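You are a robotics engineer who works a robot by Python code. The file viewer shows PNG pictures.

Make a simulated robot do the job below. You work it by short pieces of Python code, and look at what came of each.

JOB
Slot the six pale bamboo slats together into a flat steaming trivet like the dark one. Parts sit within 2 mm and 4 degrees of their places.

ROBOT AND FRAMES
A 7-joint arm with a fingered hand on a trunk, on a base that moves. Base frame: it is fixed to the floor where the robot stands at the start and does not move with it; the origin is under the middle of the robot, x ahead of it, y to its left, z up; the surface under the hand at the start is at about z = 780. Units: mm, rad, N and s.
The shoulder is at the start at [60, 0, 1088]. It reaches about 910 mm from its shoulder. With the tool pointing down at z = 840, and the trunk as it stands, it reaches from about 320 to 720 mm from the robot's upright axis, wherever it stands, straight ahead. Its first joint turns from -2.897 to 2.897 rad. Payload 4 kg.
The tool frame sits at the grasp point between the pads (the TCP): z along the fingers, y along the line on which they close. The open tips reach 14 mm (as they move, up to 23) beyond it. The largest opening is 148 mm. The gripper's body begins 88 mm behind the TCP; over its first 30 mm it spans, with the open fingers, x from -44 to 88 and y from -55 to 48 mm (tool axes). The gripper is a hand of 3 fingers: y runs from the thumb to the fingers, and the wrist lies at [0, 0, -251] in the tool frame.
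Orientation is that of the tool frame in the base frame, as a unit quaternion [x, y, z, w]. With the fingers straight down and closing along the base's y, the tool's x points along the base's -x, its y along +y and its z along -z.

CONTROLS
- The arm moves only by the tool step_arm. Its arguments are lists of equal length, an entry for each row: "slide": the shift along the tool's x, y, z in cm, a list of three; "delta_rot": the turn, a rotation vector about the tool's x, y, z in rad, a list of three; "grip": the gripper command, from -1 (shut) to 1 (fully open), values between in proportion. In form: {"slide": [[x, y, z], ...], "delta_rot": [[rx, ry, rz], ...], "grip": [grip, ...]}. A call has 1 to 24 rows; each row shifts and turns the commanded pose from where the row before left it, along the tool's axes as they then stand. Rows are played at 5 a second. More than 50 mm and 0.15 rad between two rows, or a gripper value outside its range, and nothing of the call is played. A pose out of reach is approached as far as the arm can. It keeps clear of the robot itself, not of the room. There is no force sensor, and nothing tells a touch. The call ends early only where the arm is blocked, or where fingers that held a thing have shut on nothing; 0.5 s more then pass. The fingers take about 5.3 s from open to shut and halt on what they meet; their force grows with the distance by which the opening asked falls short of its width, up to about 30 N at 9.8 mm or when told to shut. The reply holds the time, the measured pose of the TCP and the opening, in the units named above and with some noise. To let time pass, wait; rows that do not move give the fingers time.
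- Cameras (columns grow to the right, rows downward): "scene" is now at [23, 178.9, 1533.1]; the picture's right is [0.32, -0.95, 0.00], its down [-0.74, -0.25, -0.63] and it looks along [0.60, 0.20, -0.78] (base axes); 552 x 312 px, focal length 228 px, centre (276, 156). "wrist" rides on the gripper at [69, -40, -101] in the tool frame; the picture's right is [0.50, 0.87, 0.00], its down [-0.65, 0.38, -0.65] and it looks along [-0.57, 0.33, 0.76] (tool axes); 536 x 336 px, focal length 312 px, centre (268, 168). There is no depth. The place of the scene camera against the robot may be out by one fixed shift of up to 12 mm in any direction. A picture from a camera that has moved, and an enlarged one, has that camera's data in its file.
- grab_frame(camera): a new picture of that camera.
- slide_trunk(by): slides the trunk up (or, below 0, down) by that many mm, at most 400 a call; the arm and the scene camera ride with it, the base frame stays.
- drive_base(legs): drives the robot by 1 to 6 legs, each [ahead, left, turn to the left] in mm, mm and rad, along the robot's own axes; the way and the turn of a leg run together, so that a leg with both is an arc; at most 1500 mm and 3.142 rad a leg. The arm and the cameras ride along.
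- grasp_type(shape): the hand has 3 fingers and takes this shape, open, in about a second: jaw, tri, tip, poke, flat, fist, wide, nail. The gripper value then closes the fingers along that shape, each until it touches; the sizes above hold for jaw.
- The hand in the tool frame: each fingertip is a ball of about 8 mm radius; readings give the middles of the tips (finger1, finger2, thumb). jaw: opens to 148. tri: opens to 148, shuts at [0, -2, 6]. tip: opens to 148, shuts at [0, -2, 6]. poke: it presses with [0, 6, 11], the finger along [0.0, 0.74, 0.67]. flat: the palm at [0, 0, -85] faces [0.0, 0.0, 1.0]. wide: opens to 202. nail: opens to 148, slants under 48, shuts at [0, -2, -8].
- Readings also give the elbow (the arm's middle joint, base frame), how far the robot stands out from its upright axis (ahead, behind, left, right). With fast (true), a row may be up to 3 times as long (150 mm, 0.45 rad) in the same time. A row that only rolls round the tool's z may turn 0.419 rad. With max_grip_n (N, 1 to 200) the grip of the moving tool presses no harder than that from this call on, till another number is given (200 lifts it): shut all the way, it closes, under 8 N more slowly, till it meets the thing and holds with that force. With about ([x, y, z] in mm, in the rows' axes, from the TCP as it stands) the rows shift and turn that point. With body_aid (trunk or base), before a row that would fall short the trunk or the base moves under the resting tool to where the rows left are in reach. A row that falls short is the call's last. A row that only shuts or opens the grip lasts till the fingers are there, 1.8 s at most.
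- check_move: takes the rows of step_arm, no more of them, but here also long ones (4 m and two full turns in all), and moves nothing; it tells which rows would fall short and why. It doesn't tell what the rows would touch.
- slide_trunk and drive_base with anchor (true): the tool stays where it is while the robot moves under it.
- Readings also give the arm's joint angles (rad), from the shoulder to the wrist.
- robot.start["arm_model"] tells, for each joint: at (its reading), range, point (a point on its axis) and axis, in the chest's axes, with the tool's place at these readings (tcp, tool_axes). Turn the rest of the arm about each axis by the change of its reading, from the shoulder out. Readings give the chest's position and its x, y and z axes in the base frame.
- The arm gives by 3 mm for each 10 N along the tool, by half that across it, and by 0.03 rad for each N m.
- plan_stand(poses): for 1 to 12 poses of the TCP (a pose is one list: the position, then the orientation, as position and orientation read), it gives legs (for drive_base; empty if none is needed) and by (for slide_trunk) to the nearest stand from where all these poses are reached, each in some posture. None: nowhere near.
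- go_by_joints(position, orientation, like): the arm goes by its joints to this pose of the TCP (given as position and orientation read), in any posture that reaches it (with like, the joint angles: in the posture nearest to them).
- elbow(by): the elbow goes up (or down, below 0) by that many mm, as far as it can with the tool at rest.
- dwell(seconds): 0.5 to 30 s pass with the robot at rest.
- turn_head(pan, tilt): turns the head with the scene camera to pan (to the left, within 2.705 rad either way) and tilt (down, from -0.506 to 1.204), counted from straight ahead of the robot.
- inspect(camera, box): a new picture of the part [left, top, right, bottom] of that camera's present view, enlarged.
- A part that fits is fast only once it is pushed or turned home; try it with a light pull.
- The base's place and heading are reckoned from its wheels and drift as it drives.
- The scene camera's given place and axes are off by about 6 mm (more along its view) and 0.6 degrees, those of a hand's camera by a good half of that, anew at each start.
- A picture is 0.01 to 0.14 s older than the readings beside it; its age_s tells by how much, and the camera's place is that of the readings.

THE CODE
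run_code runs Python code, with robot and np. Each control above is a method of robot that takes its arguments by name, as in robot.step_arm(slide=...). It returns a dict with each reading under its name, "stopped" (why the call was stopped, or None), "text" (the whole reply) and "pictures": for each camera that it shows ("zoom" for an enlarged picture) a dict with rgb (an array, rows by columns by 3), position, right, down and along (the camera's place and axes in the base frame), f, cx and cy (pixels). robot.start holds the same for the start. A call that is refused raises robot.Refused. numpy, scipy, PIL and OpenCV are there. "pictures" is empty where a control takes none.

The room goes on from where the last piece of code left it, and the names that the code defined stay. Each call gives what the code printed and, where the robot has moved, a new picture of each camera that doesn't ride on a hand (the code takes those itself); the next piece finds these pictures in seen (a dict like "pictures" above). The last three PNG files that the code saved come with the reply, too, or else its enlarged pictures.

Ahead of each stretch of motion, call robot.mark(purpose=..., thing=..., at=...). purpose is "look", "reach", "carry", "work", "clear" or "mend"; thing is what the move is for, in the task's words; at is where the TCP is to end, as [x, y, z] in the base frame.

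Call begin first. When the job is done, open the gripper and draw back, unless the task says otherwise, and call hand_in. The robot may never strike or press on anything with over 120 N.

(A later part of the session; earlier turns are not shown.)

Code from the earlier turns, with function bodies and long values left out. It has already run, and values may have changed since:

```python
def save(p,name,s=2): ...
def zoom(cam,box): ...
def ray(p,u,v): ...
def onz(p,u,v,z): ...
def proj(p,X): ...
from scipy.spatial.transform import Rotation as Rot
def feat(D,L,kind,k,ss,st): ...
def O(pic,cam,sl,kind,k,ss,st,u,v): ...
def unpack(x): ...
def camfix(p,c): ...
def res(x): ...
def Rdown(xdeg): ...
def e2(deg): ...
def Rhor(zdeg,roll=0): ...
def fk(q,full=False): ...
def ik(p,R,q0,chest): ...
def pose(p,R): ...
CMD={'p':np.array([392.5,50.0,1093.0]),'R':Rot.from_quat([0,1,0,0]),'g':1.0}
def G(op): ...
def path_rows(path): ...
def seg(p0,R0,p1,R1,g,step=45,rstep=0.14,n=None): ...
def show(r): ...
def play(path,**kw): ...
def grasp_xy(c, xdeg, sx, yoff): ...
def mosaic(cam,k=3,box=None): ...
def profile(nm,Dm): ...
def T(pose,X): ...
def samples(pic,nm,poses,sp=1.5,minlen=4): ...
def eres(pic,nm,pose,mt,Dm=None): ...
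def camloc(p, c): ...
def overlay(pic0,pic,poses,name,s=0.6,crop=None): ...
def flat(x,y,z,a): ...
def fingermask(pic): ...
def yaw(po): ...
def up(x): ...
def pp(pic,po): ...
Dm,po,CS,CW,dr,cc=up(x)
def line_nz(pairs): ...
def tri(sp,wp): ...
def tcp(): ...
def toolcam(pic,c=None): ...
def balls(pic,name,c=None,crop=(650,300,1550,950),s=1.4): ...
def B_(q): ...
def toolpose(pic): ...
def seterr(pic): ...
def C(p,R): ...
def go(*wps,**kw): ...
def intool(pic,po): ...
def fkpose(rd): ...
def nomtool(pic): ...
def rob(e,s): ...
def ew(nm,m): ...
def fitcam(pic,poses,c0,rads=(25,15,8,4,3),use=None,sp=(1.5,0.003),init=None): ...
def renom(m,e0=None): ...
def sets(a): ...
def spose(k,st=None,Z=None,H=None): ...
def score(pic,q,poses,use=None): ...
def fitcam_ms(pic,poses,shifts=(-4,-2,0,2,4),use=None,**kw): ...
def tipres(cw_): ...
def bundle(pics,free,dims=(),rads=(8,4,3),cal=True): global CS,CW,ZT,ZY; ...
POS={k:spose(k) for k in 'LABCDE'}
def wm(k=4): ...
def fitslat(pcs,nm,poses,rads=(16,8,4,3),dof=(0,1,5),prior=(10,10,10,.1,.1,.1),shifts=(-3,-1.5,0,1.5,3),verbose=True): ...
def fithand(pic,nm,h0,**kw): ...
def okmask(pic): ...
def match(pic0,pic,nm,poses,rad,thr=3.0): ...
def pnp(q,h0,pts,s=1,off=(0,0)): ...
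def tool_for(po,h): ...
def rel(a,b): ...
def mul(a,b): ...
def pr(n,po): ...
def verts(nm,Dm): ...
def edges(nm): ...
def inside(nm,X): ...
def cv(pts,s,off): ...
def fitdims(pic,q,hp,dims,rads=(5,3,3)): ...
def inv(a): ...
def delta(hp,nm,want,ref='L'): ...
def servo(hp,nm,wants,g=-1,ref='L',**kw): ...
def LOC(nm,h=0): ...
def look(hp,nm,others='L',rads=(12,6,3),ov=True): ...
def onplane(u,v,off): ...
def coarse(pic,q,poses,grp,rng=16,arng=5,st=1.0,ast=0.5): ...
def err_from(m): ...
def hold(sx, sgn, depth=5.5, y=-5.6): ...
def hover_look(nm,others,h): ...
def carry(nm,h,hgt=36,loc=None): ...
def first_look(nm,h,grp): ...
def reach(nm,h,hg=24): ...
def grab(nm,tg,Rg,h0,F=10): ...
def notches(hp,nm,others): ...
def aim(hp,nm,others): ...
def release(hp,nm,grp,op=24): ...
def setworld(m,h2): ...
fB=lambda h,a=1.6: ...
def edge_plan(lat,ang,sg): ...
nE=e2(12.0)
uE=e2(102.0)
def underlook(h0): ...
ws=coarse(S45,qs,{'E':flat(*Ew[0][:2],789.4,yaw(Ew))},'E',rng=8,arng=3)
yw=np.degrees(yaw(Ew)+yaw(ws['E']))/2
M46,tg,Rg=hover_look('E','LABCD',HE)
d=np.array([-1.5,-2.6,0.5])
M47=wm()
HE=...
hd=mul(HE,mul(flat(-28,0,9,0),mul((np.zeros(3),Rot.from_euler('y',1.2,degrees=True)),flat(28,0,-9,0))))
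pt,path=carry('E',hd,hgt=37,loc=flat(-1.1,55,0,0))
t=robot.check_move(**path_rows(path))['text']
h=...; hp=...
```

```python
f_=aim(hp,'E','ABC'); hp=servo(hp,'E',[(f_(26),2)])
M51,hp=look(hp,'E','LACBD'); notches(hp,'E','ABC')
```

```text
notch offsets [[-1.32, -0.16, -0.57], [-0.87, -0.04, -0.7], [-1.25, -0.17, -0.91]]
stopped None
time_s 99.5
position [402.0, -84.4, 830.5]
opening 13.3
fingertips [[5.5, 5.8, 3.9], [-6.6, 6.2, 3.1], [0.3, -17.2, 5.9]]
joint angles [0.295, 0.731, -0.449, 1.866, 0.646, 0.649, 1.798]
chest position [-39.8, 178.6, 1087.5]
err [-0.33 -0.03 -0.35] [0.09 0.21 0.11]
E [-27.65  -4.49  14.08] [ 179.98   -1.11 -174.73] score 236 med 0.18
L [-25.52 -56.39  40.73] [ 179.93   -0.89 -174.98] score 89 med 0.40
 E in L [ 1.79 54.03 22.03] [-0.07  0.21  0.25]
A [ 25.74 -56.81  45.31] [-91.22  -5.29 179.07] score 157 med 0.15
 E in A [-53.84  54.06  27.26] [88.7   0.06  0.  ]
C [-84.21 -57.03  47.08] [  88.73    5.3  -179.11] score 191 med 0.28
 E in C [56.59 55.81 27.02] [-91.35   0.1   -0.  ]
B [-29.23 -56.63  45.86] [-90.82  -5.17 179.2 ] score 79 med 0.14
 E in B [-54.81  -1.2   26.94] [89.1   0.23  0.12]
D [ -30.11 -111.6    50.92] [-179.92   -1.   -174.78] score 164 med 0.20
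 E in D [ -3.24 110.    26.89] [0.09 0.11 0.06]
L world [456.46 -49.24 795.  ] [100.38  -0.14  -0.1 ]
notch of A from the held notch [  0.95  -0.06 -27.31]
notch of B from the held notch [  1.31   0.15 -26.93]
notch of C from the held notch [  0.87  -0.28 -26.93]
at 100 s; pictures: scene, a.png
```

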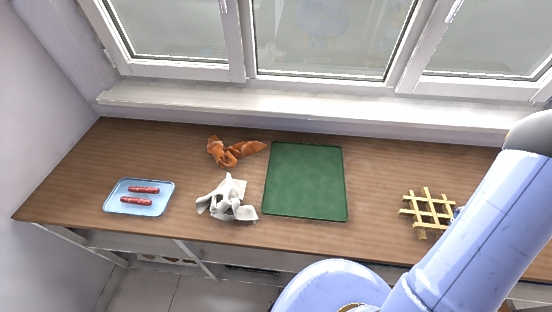

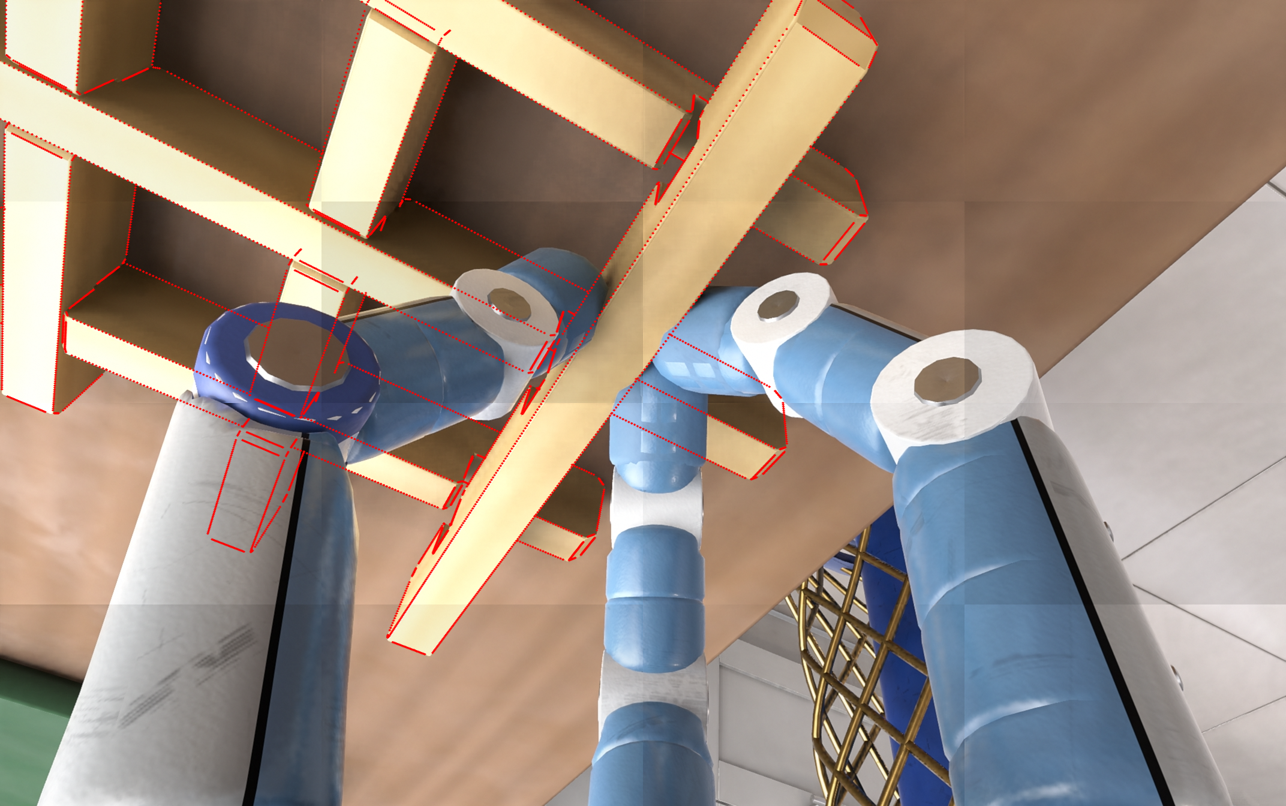

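```python
def synthL(hp):
    hp['L']=(np.mean([hp[k][0] for k in 'ABC'],0),hp['D'][1]); pr('D in L',rel(hp['L'],hp['D'])); pr('E in L',rel(hp['L'],hp['E'])); return hp
hp=synthL(hp); f_=aim(hp,'E','ABC'); hp=servo(hp,'E',[(f_(24),1),(f_(9.0),4)])
M52,hp=look(hp,'E','ACBD'); hp=synthL(hp); notches(hp,'E','ABC'); print(hp['L'][1].inv().apply(np.array([[15.5,9.5,5],[-15.5,9.5,5]])-hp['L'][0]))
```

```text
D in L [  1.04 -54.98   0.18] [0. 0. 0.]
E in L [-2.21 55.02 27.08] [0.09 0.11 0.06]
notch offsets [[-1.31, -0.09, -0.13], [-0.95, 0.2, 0.14], [-1.39, -0.15, 0.04]]
stopped None
time_s 100.8
position [403.7, -83.8, 815.6]
opening 13.3
fingertips [[5.5, 5.8, 3.9], [-6.6, 6.2, 3.1], [0.3, -17.2, 5.9]]
joint angles [0.309, 0.766, -0.426, 1.862, 0.668, 0.618, 1.778]
chest position [-39.9, 178.5, 1087.5]
err [ 1.56 -0.38  2.89] [-0.03  0.25  0.23]
E [-27.64  -4.37  13.96] [ 179.85   -1.04 -174.71] score 206 med 0.15
A [ 25.95 -58.07  29.31] [-91.03  -5.31 179.15] score 157 med 0.17
 E in A [-53.91  54.39  11.22] [89.02  0.1  -0.  ]
C [-83.96 -57.82  30.92] [  88.92    5.17 -179.23] score 182 med 0.56
 E in C [55.81 55.46 11.24] [-91.02   0.18   0.14]
B [-29.11 -58.07  30.15] [-91.04  -5.26 179.21] score 119 med 0.30
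 E in B [-54.97  -0.64  11.19] [89.02  0.16  0.04]
D [ -29.92 -112.65   34.74] [-179.98   -1.05 -174.81] score 102 med 0.11
 E in D [ -2.68 109.71  10.86] [0.16 0.   0.1 ]
L world [457.98 -45.08 791.71] [100.41   0.05   0.17]
D in L [  0.98 -54.85   0.36] [0. 0. 0.]
E in L [-1.7  54.86 11.23] [0.16 0.   0.1 ]
notch of A from the held notch [  0.62   0.16 -11.31]
notch of B from the held notch [  0.67   0.03 -11.19]
notch of C from the held notch [  0.5    0.15 -11.07]
[[-45.01  69.4   18.11]
 [-14.02  69.46  18.67]]
at 101 s; pictures: scene, a.png
```

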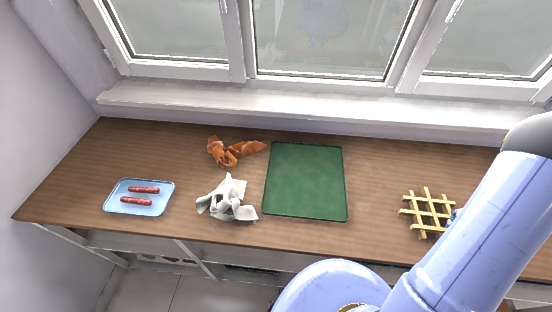

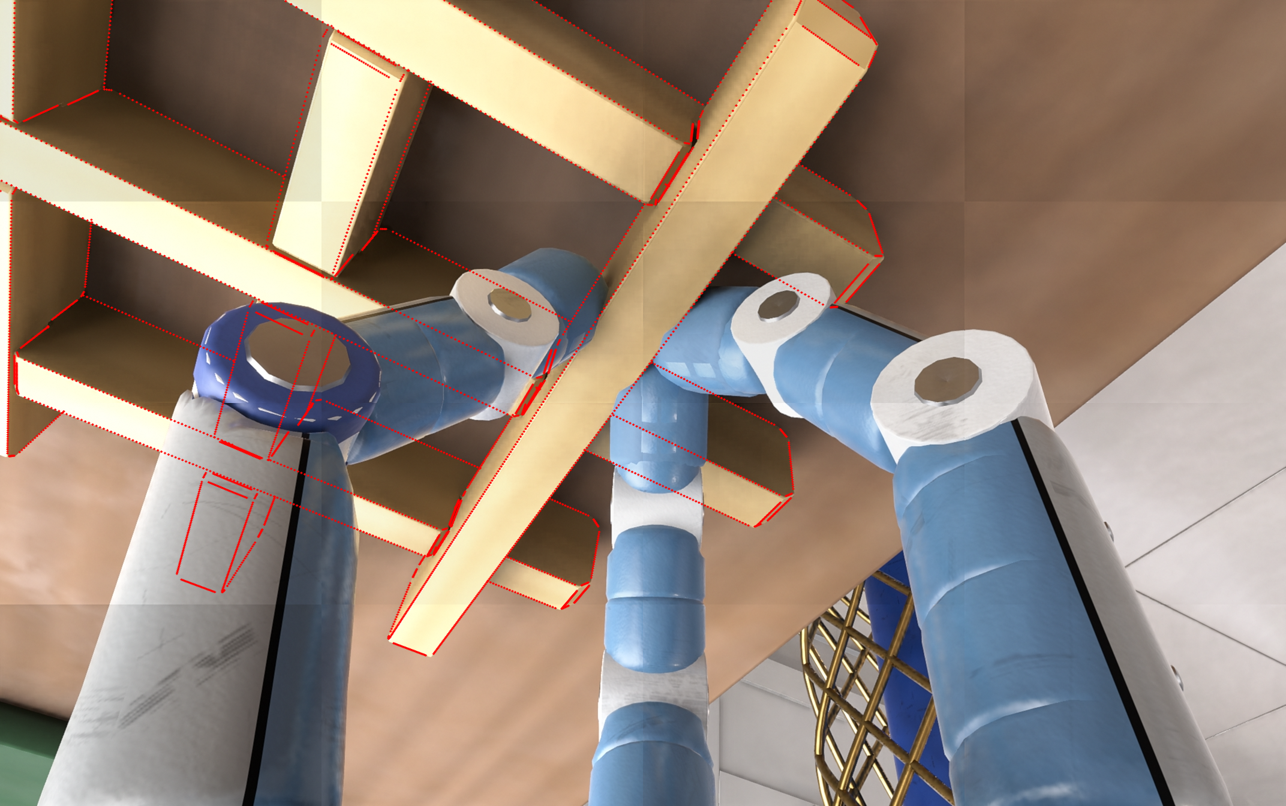

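```python
robot.mark(purpose='work',thing='last slat',at=[float(v) for v in CMD['p']])
d=hp['E'][1].apply([2.0,0,0]); play(seg(CMD['p'],CMD['R'],CMD['p']+CMD['R'].apply(d),CMD['R'],-1,n=2))
hq={k:(v if k=='E' else (v[0]-d*0.8-[0,0,2],v[1])) for k,v in hp.items()}
M53,hp=look(hq,'E','ACBD',rads=(20,12,6,3)); hp=synthL(hp); notches(hp,'E','ABC'); print(hp['L'][1].inv().apply(np.array([[15.5,9.5,5],[-15.5,9.5,5]])-hp['L'][0]))
```

```text
stopped None
time_s 101.5
position [403.3, -83.3, 814.0]
opening 13.3
fingertips [[5.5, 5.8, 3.9], [-6.6, 6.2, 3.1], [0.3, -17.2, 5.9]]
joint angles [0.309, 0.763, -0.422, 1.871, 0.672, 0.611, 1.777]
chest position [-39.9, 178.5, 1087.5]
err [ 1.52 -1.85  1.29] [-0.03  0.25  0.23]
E [-27.56  -4.4   13.97] [ 179.8    -1.31 -174.79] score 197 med 0.16
A [ 27.41 -58.47  28.31] [-90.27  -5.3  179.05] score 163 med 0.15
 E in A [-54.9   55.06  10.22] [89.81  0.35 -0.09]
C [-82.48 -58.09  29.82] [  89.96    4.98 -179.25] score 182 med 0.37
 E in C [54.91 55.02 10.42] [-89.96   0.57   0.23]
B [-27.61 -58.37  29.09] [-90.22  -5.14 179.14] score 121 med 0.27
 E in B [-55.11   0.01  10.23] [89.86  0.44  0.08]
D [ -27.61 -113.14   33.43] [ 179.95   -1.09 -174.9 ] score 75 med 0.16
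 E in D [ -0.34 110.04   9.72] [0.13 0.22 0.11]
L world [456.57 -44.83 790.75] [100.3   -0.04   0.06]
D in L [  0.09 -55.     0.53] [0. 0. 0.]
E in L [-0.25 55.04 10.26] [0.13 0.22 0.11]
notch of A from the held notch [  0.    -0.07 -10.56]
notch of B from the held notch [  0.07  -0.13 -10.23]
notch of C from the held notch [ 0.12  0.01 -9.87]
[[-43.46  69.64  17.13]
 [-12.46  69.67  17.72]]
at 102 s; pictures: scene, a.png
```

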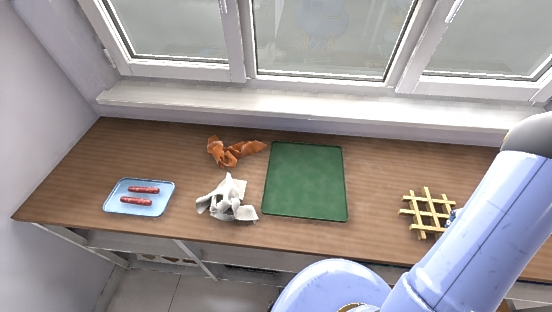

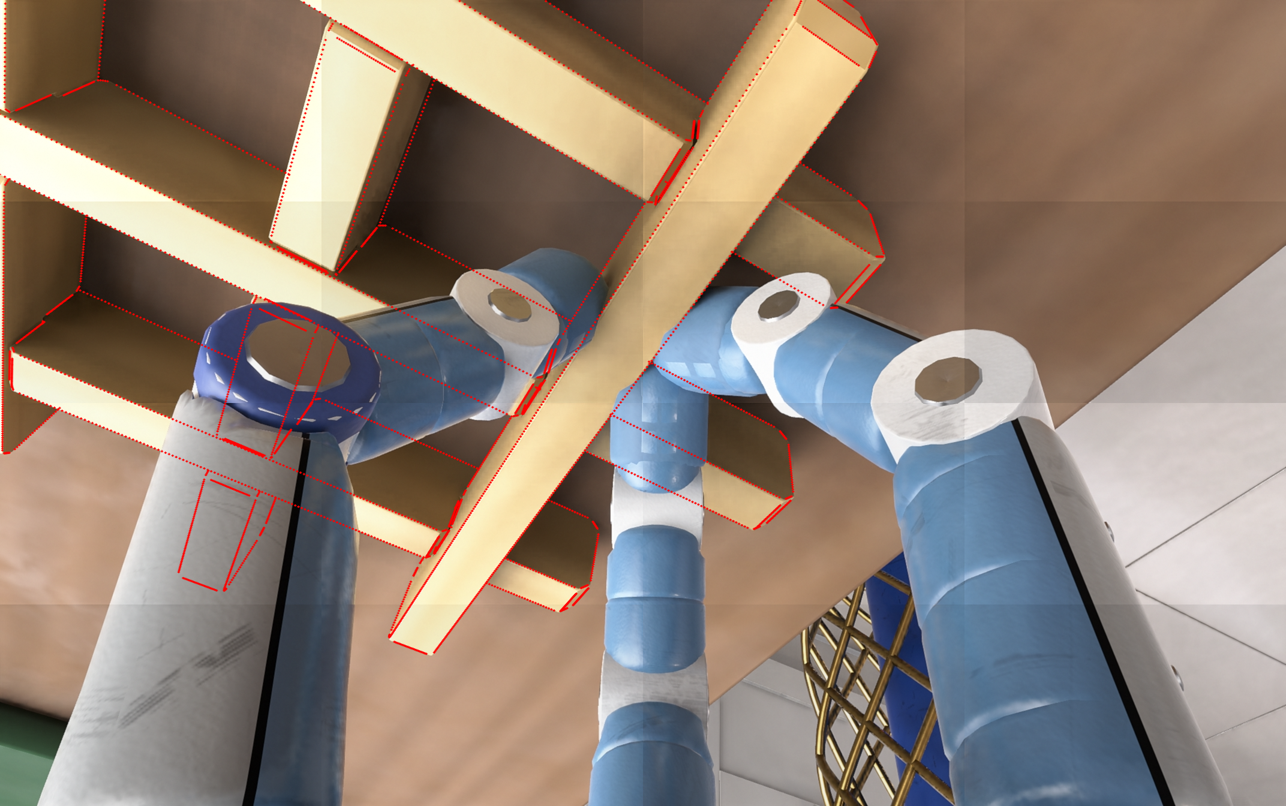

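```python
play([(CMD['p']-[0,0,1.3],CMD['R'],-1)])
hq={k:(v if k=='E' else (v[0]-[0,0,1.2],v[1])) for k,v in hp.items()}
M54,hp=look(hq,'E','ACBD',rads=(16,8,4,3)); hp=synthL(hp); notches(hp,'E','ABC'); print(hp['L'][1].inv().apply(np.array([[15.5,9.5,5],[-15.5,9.5,5]])-hp['L'][0]))
```

```text
stopped None
time_s 102.0
position [403.0, -82.1, 811.0]
opening 13.3
fingertips [[5.5, 5.8, 3.9], [-6.6, 6.2, 3.1], [0.3, -17.2, 5.9]]
joint angles [0.309, 0.766, -0.421, 1.871, 0.674, 0.609, 1.775]
chest position [-39.8, 178.5, 1087.5]
err [ 1.22 -0.65 -0.41] [-0.03  0.25  0.23]
E [-27.58  -4.38  14.02] [ 179.87   -1.29 -174.65] score 199 med 0.18
A [ 27.57 -58.35  27.3 ] [-90.03  -5.22 179.01] score 157 med 0.22
 E in A [-54.93  55.03   9.27] [89.98  0.31  0.13]
C [-82.39 -58.21  28.82] [  90.      5.13 -179.31] score 186 med 0.38
 E in C [54.94 54.93  9.27] [-89.99   0.61   0.23]
B [-27.41 -58.36  27.99] [-89.98  -5.14 179.14] score 127 med 0.20
 E in B [-55.02   0.02   9.09] [90.03  0.44  0.22]
D [ -27.31 -113.19   32.4 ] [ 179.95   -1.11 -174.83] score 70 med 0.10
 E in D [  0.   110.03   8.51] [0.07 0.19 0.19]
L world [456.85 -43.89 789.09] [100.36  -0.02   0.01]
D in L [ -0.06 -55.05   0.6 ] [0. 0. 0.]
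E in L [-0.06 54.97  9.11] [0.07 0.19 0.19]
notch of A from the held notch [ 0.02  0.04 -9.56]
notch of B from the held notch [ 0.05 -0.05 -9.09]
notch of C from the held notch [ 0.02  0.02 -8.69]
[[-43.29  69.57  16.01]
 [-12.3   69.59  16.61]]
at 102 s; pictures: scene, a.png
```

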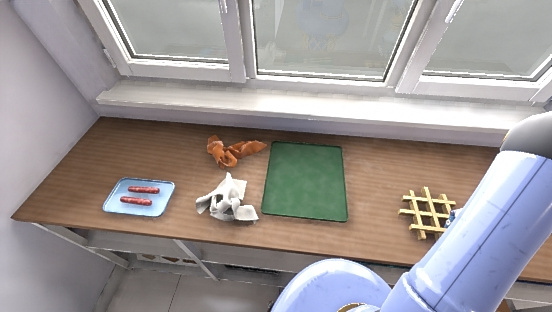

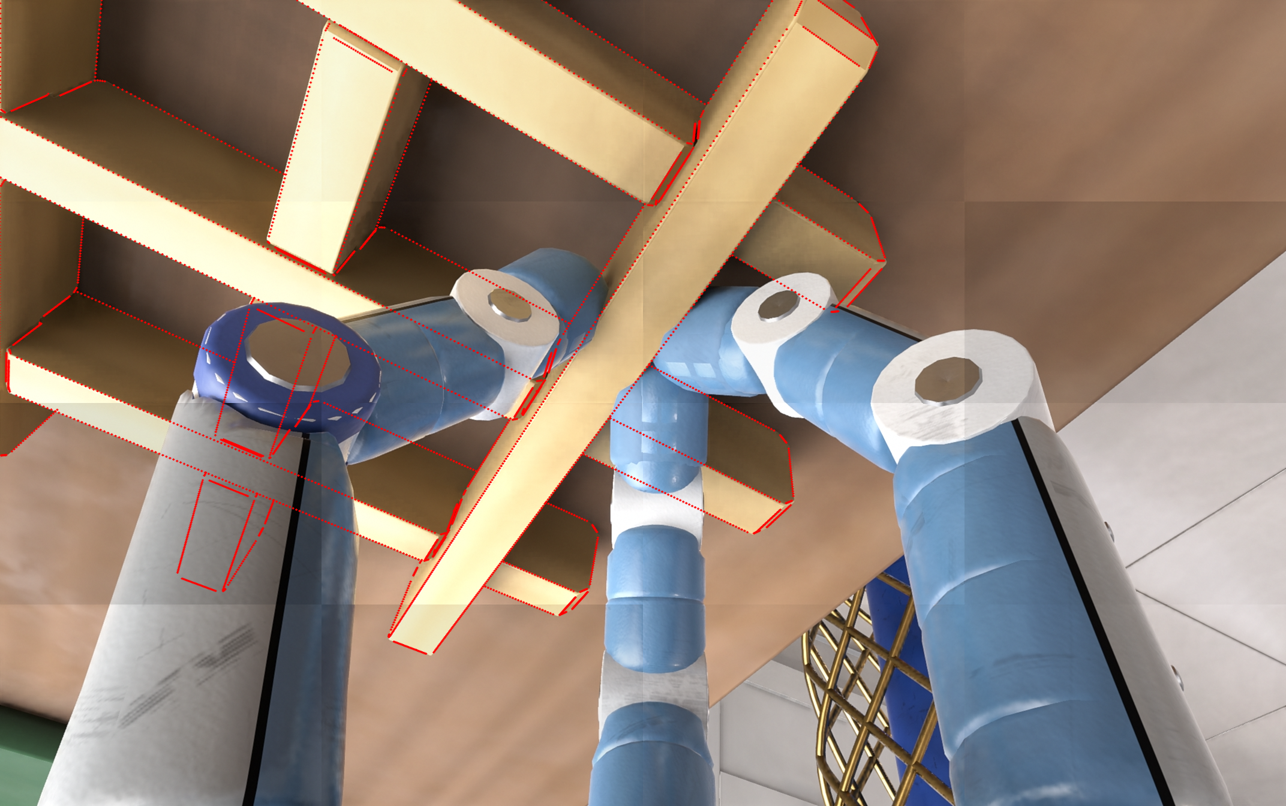

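```python
robot.mark(purpose='clear',thing='last slat',at=[float(v) for v in CMD['p']])
play([(CMD['p'],CMD['R'],G(o)) for o in (13,16,19,22)])
hq=dict(hp); hq['E']=mul(hp['L'],LOC('E'))
M55,hp2=look(hq,'E','ACBD',rads=(24,12,6,3)); hp2=synthL(hp2); notches(hp2,'E','ABC'); print(hp2['L'][1].inv().apply(M55['tips']-hp2['L'][0]))
save(robot.grab_frame(camera='wrist')['pictures']['wrist'],'b.png',2.4)
```

```text
stopped None
time_s 103.5
position [402.1, -82.6, 812.2]
opening 20.5
fingertips [[13.5, 9.3, 5.0], [-13.2, 8.9, 5.1], [0.1, -20.5, 5.2]]
joint angles [0.309, 0.766, -0.422, 1.871, 0.672, 0.609, 1.775]
chest position [-40.0, 178.6, 1087.5]
err [ 0.32 -1.15  0.79] [-0.03  0.25  0.23]
E [-27.14  -3.78  22.98] [ 179.68   -1.   -174.85] score 192 med 0.12
A [ 27.59 -58.61  27.15] [-90.43  -5.29 179.38] score 142 med 0.22
 E in A [-54.57  55.15  -0.27] [89.8   0.37 -0.14]
C [-82.4  -58.09  28.79] [  90.2     4.93 -179.38] score 174 med 0.38
 E in C [54.41 55.46  0.55] [-89.56   0.42   0.22]
B [-27.48 -58.42  27.98] [-90.05  -5.17 179.03] score 193 med 0.31
 E in B [-54.86  -0.29   0.06] [90.18  0.05 -0.02]
D [ -27.17 -112.97   32.05] [-179.99   -1.2  -174.79] score 70 med 0.13
 E in D [ -0.23 109.56  -0.88] [ 0.35 -0.17 -0.07]
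L world [455.83 -44.17 789.2 ] [100.4    0.03   0.09]
D in L [ -0.17 -54.75   0.89] [0. 0. 0.]
E in L [-0.4  54.82  0.02] [ 0.35 -0.17 -0.07]
notch of A from the held notch [-0.16  0.24 -0.09]
notch of B from the held notch [ 0.29  0.14 -0.06]
notch of C from the held notch [ 0.47  0.17 -0.14]
[[-41.41  69.39  15.88]
 [-14.72  69.04  16.37]
 [-28.01  39.73  18.66]]
at 104 s; pictures: scene, a.png, b.png
```

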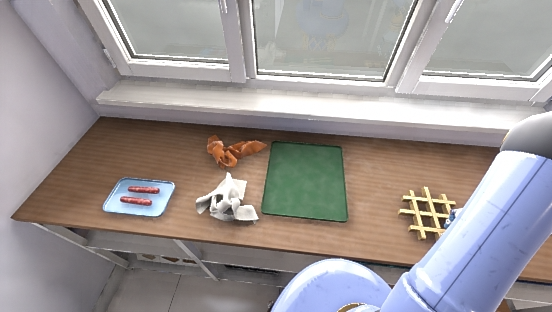

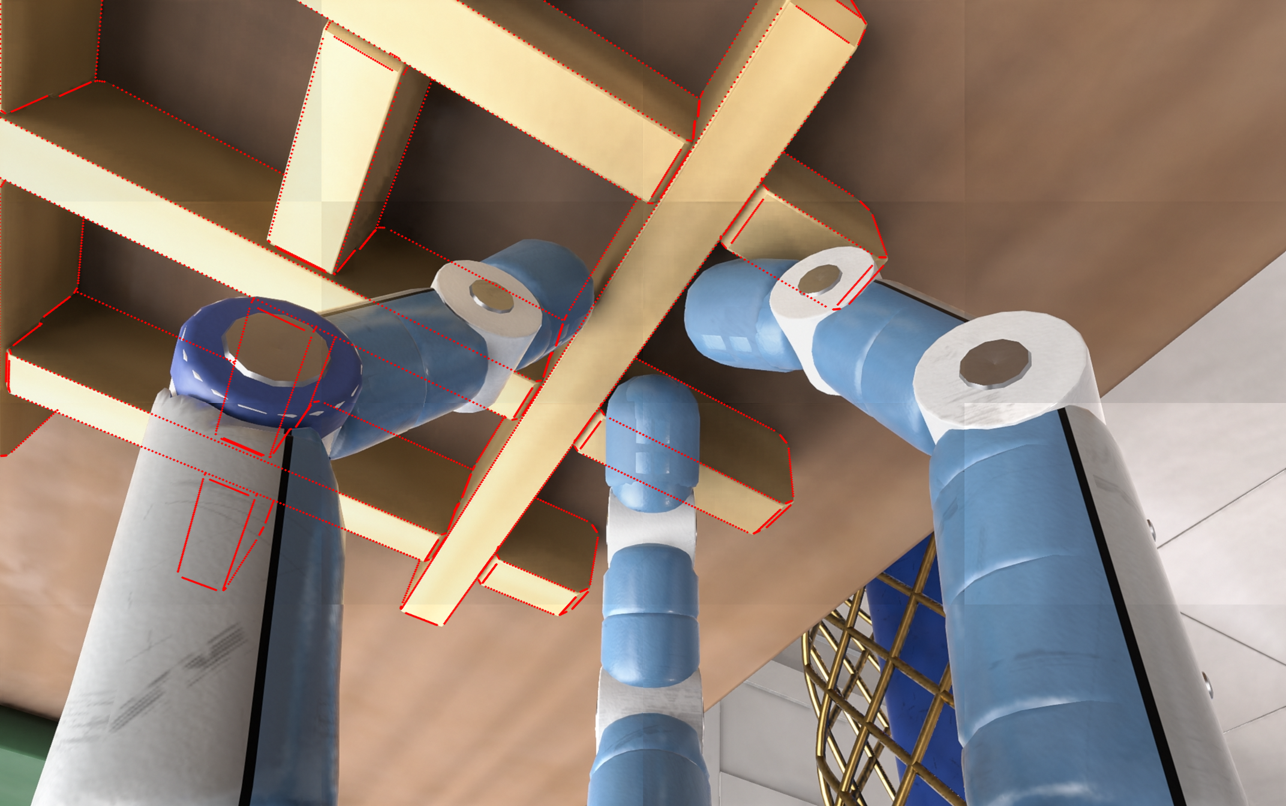

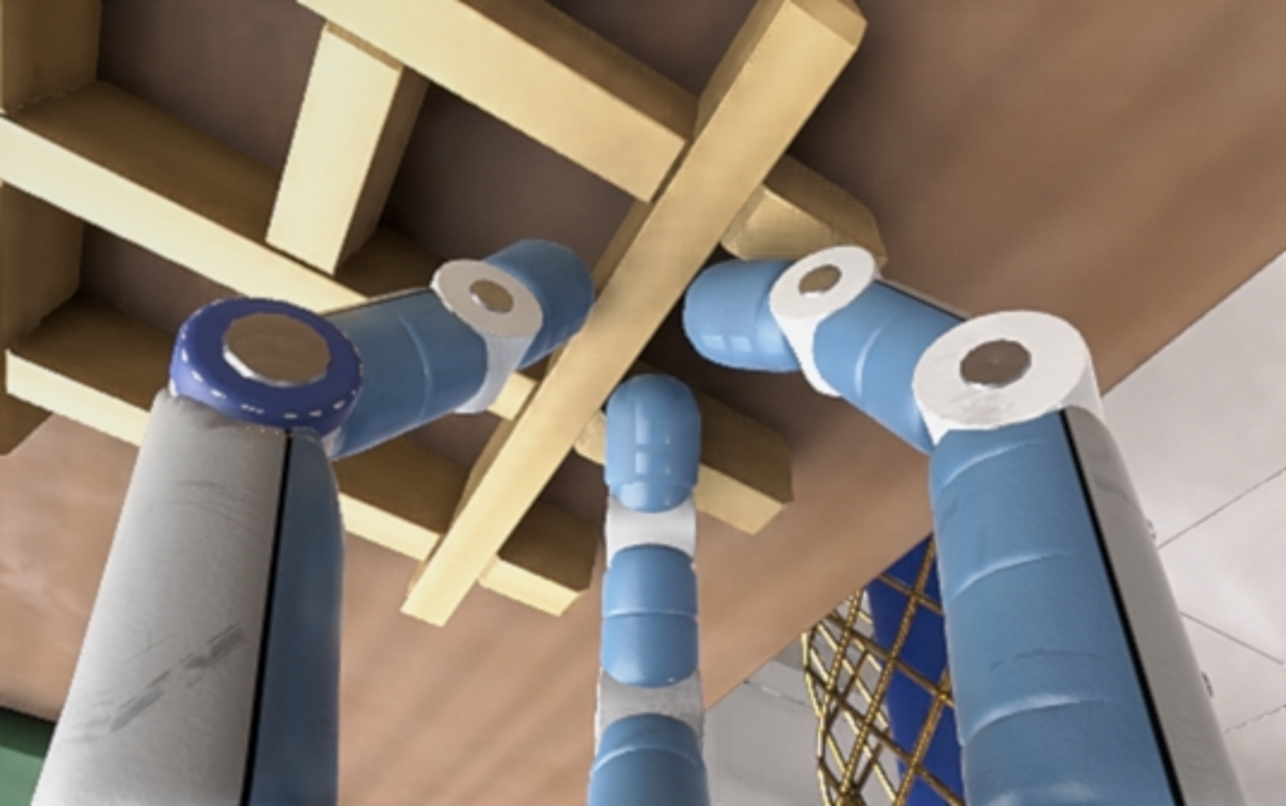

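```python
setworld(M55,hp2); p0,R0=CMD['p'].copy(),CMD['R']; pe=p0-uE*80+nE*70+[0,0,130]
robot.mark(purpose='clear',thing='finished trivet',at=[float(v) for v in pe])
path=[(p0+[0,0,1.5],R0,G(18.5)),(p0+[0,0,5],R0,G(18.5)),(p0+[0,0,14],R0,G(18.5)),(p0+[0,0,30],R0,G(18.5)),(p0+[0,0,48]-uE*6+nE*5,R0,1)]
path+=seg(path[-1][0],R0,pe,R0,1,n=8)+[(pe,R0,1)]*2
t=robot.check_move(**path_rows(path))['text']; print(t)
if t.startswith('every'):
    play(path); M56=wm(); q=camloc(M56,CW); wp={k:mul(POS['L'],LOC(k)) for k in 'LABCDE'}; wp=coarse(M56,q,wp,'LABCDE',rng=8,arng=2)
    M56['c']=fitcam(M56,wp,CW,rads=(10,6,3)); q=camloc(M56,M56['c'])
    for k in wp: wp[k]=fitslat([(M56,q)],k,wp,rads=(8,4,3),dof=range(6),prior=(3,3,3,.03,.03,.03),shifts=(-1.5,0,1.5))
    for k in 'ABCDE': pr(k+' off its place',rel(mul(wp['L'],LOC(k)),wp[k]))
    overlay(M56,q,wp,'a.png'); save(zoom('scene',[380,180,496,254]),'b.png'); save(robot.grab_frame(camera='wrist')['pictures']['wrist'],'c.png',2.4)
```

```text
every row is in reach
fingertips at the last pose, as now bent (base frame): [[482.0, -160.0, 935.0], [477.0, -134.0, 935.0], [508.0, -142.0, 937.0]]
stopped None
time_s 106.8
position [488.3, -145.2, 940.0]
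opening 147.1
fingertips [[70.0, 40.9, 6.1], [-71.2, 40.4, 5.5], [-1.0, -82.4, 6.1]]
joint angles [0.312, 0.808, -0.552, 1.321, 0.531, 1.108, 2.009]
chest position [-39.9, 178.5, 1087.5]
err [ 1.42 -0.05 -1.41] [-0.03  0.25  0.23]
coarse LABCDE [ 1. -1.  0.] 0.0
fitcam [-0.71  1.21  0.13] [ 0.32  0.06 -0.1 ] med 0.34 2826
L [456.67 -42.81 789.35] [100.3   -0.06  -0.  ] score 516 med 0.20
A [466.54 -96.89 789.22] [10.51  0.1   0.04] score 401 med 0.17
B [456.5  -43.16 789.64] [10.1  -0.29  0.26] score 310 med 0.14
C [446.67  10.95 789.75] [-169.95    0.33   -0.33] score 388 med 0.19
D [511.04 -33.18 789.66] [100.28   0.01  -1.25] score 405 med 0.20
E [402.46 -52.82 789.44] [100.3   -0.03   0.28] score 334 med 0.15
A off its place [ 0.04  0.03 -0.07] [ 0.22  0.1  -0.02]
B off its place [-0.23 -0.31  0.29] [-0.2  -0.29  0.2 ]
C off its place [0.23 0.32 0.35] [-0.24  0.32 -0.27]
D off its place [-0.24 -0.22  0.31] [-0.02  0.07 -1.24]
E off its place [-0.16  0.13  0.1 ] [0.   0.03 0.29]
at 107 s; pictures: scene, a.png, b.png, c.png
```

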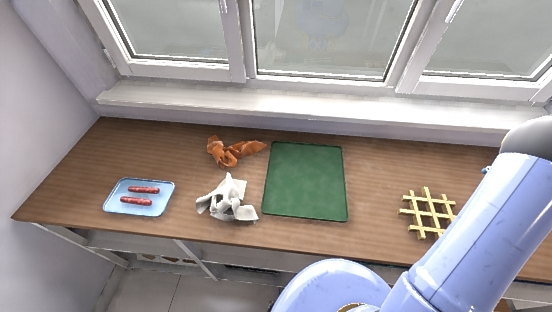

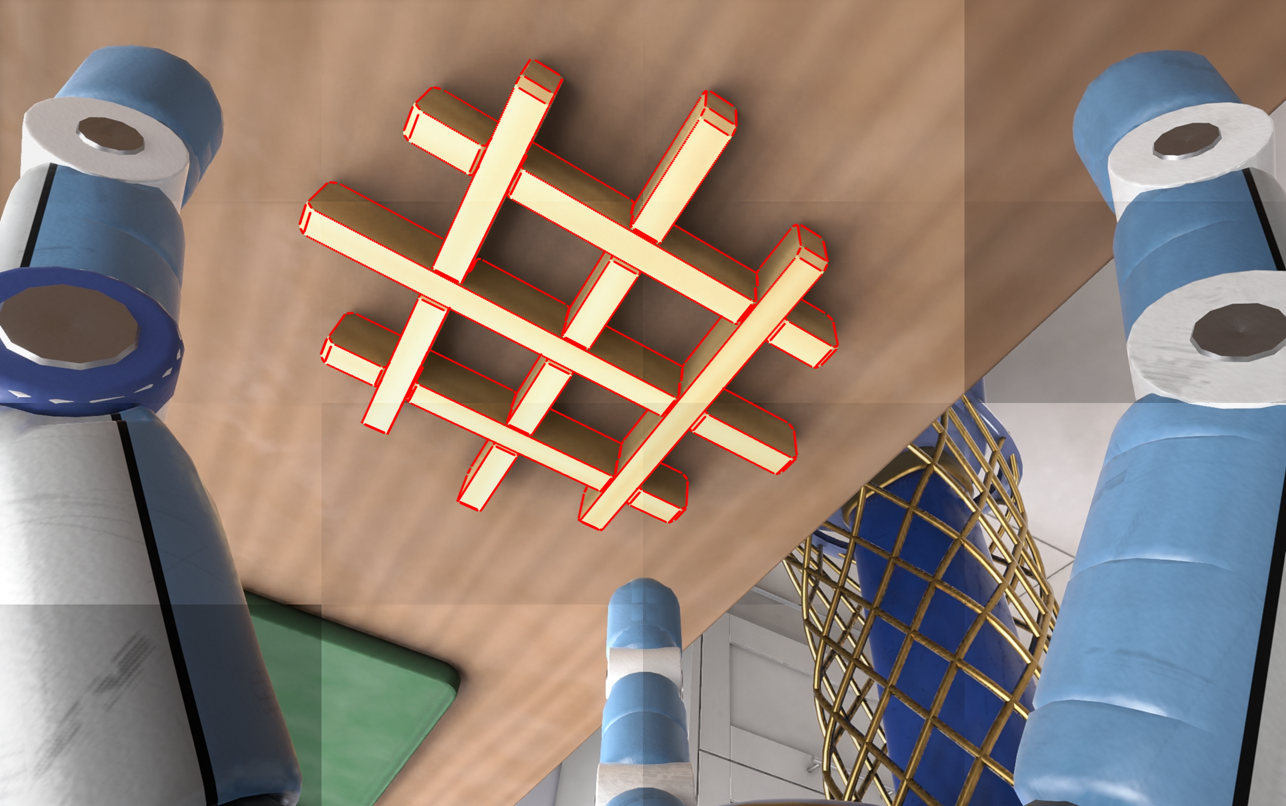

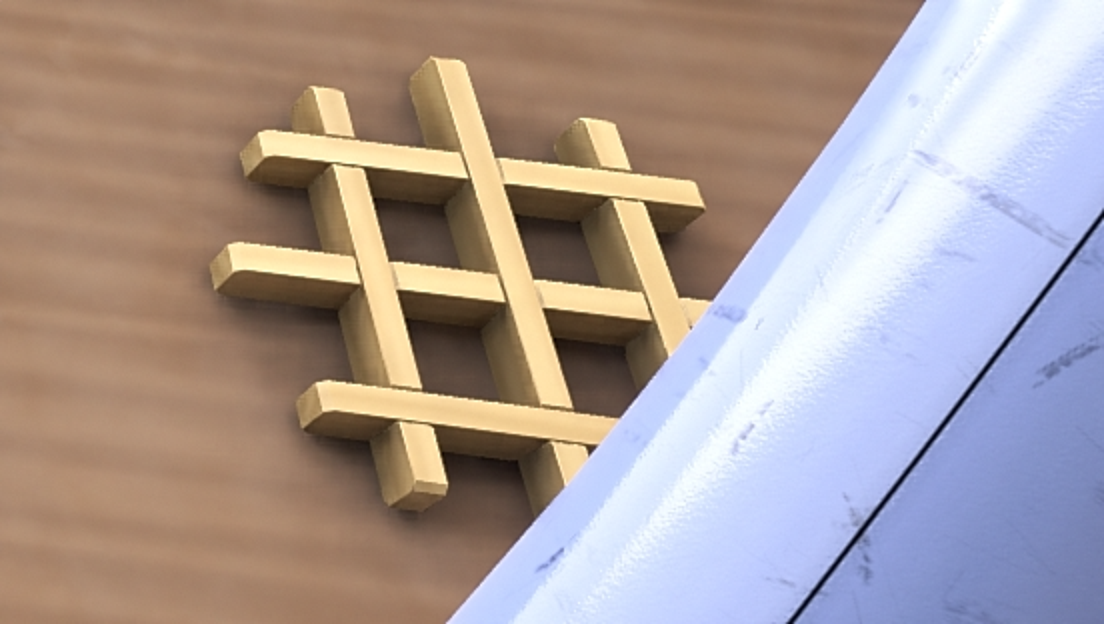

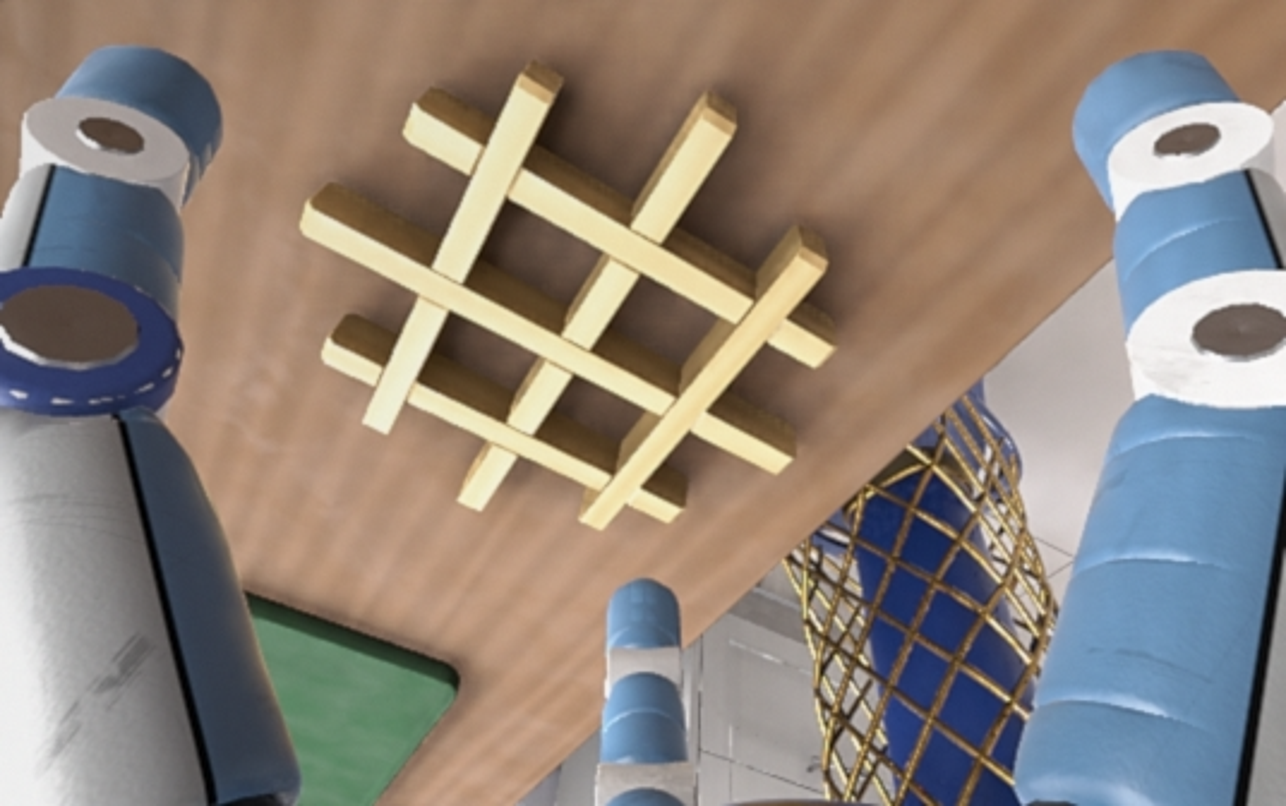

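Request:
hand_in()

```text
Handed in.
```

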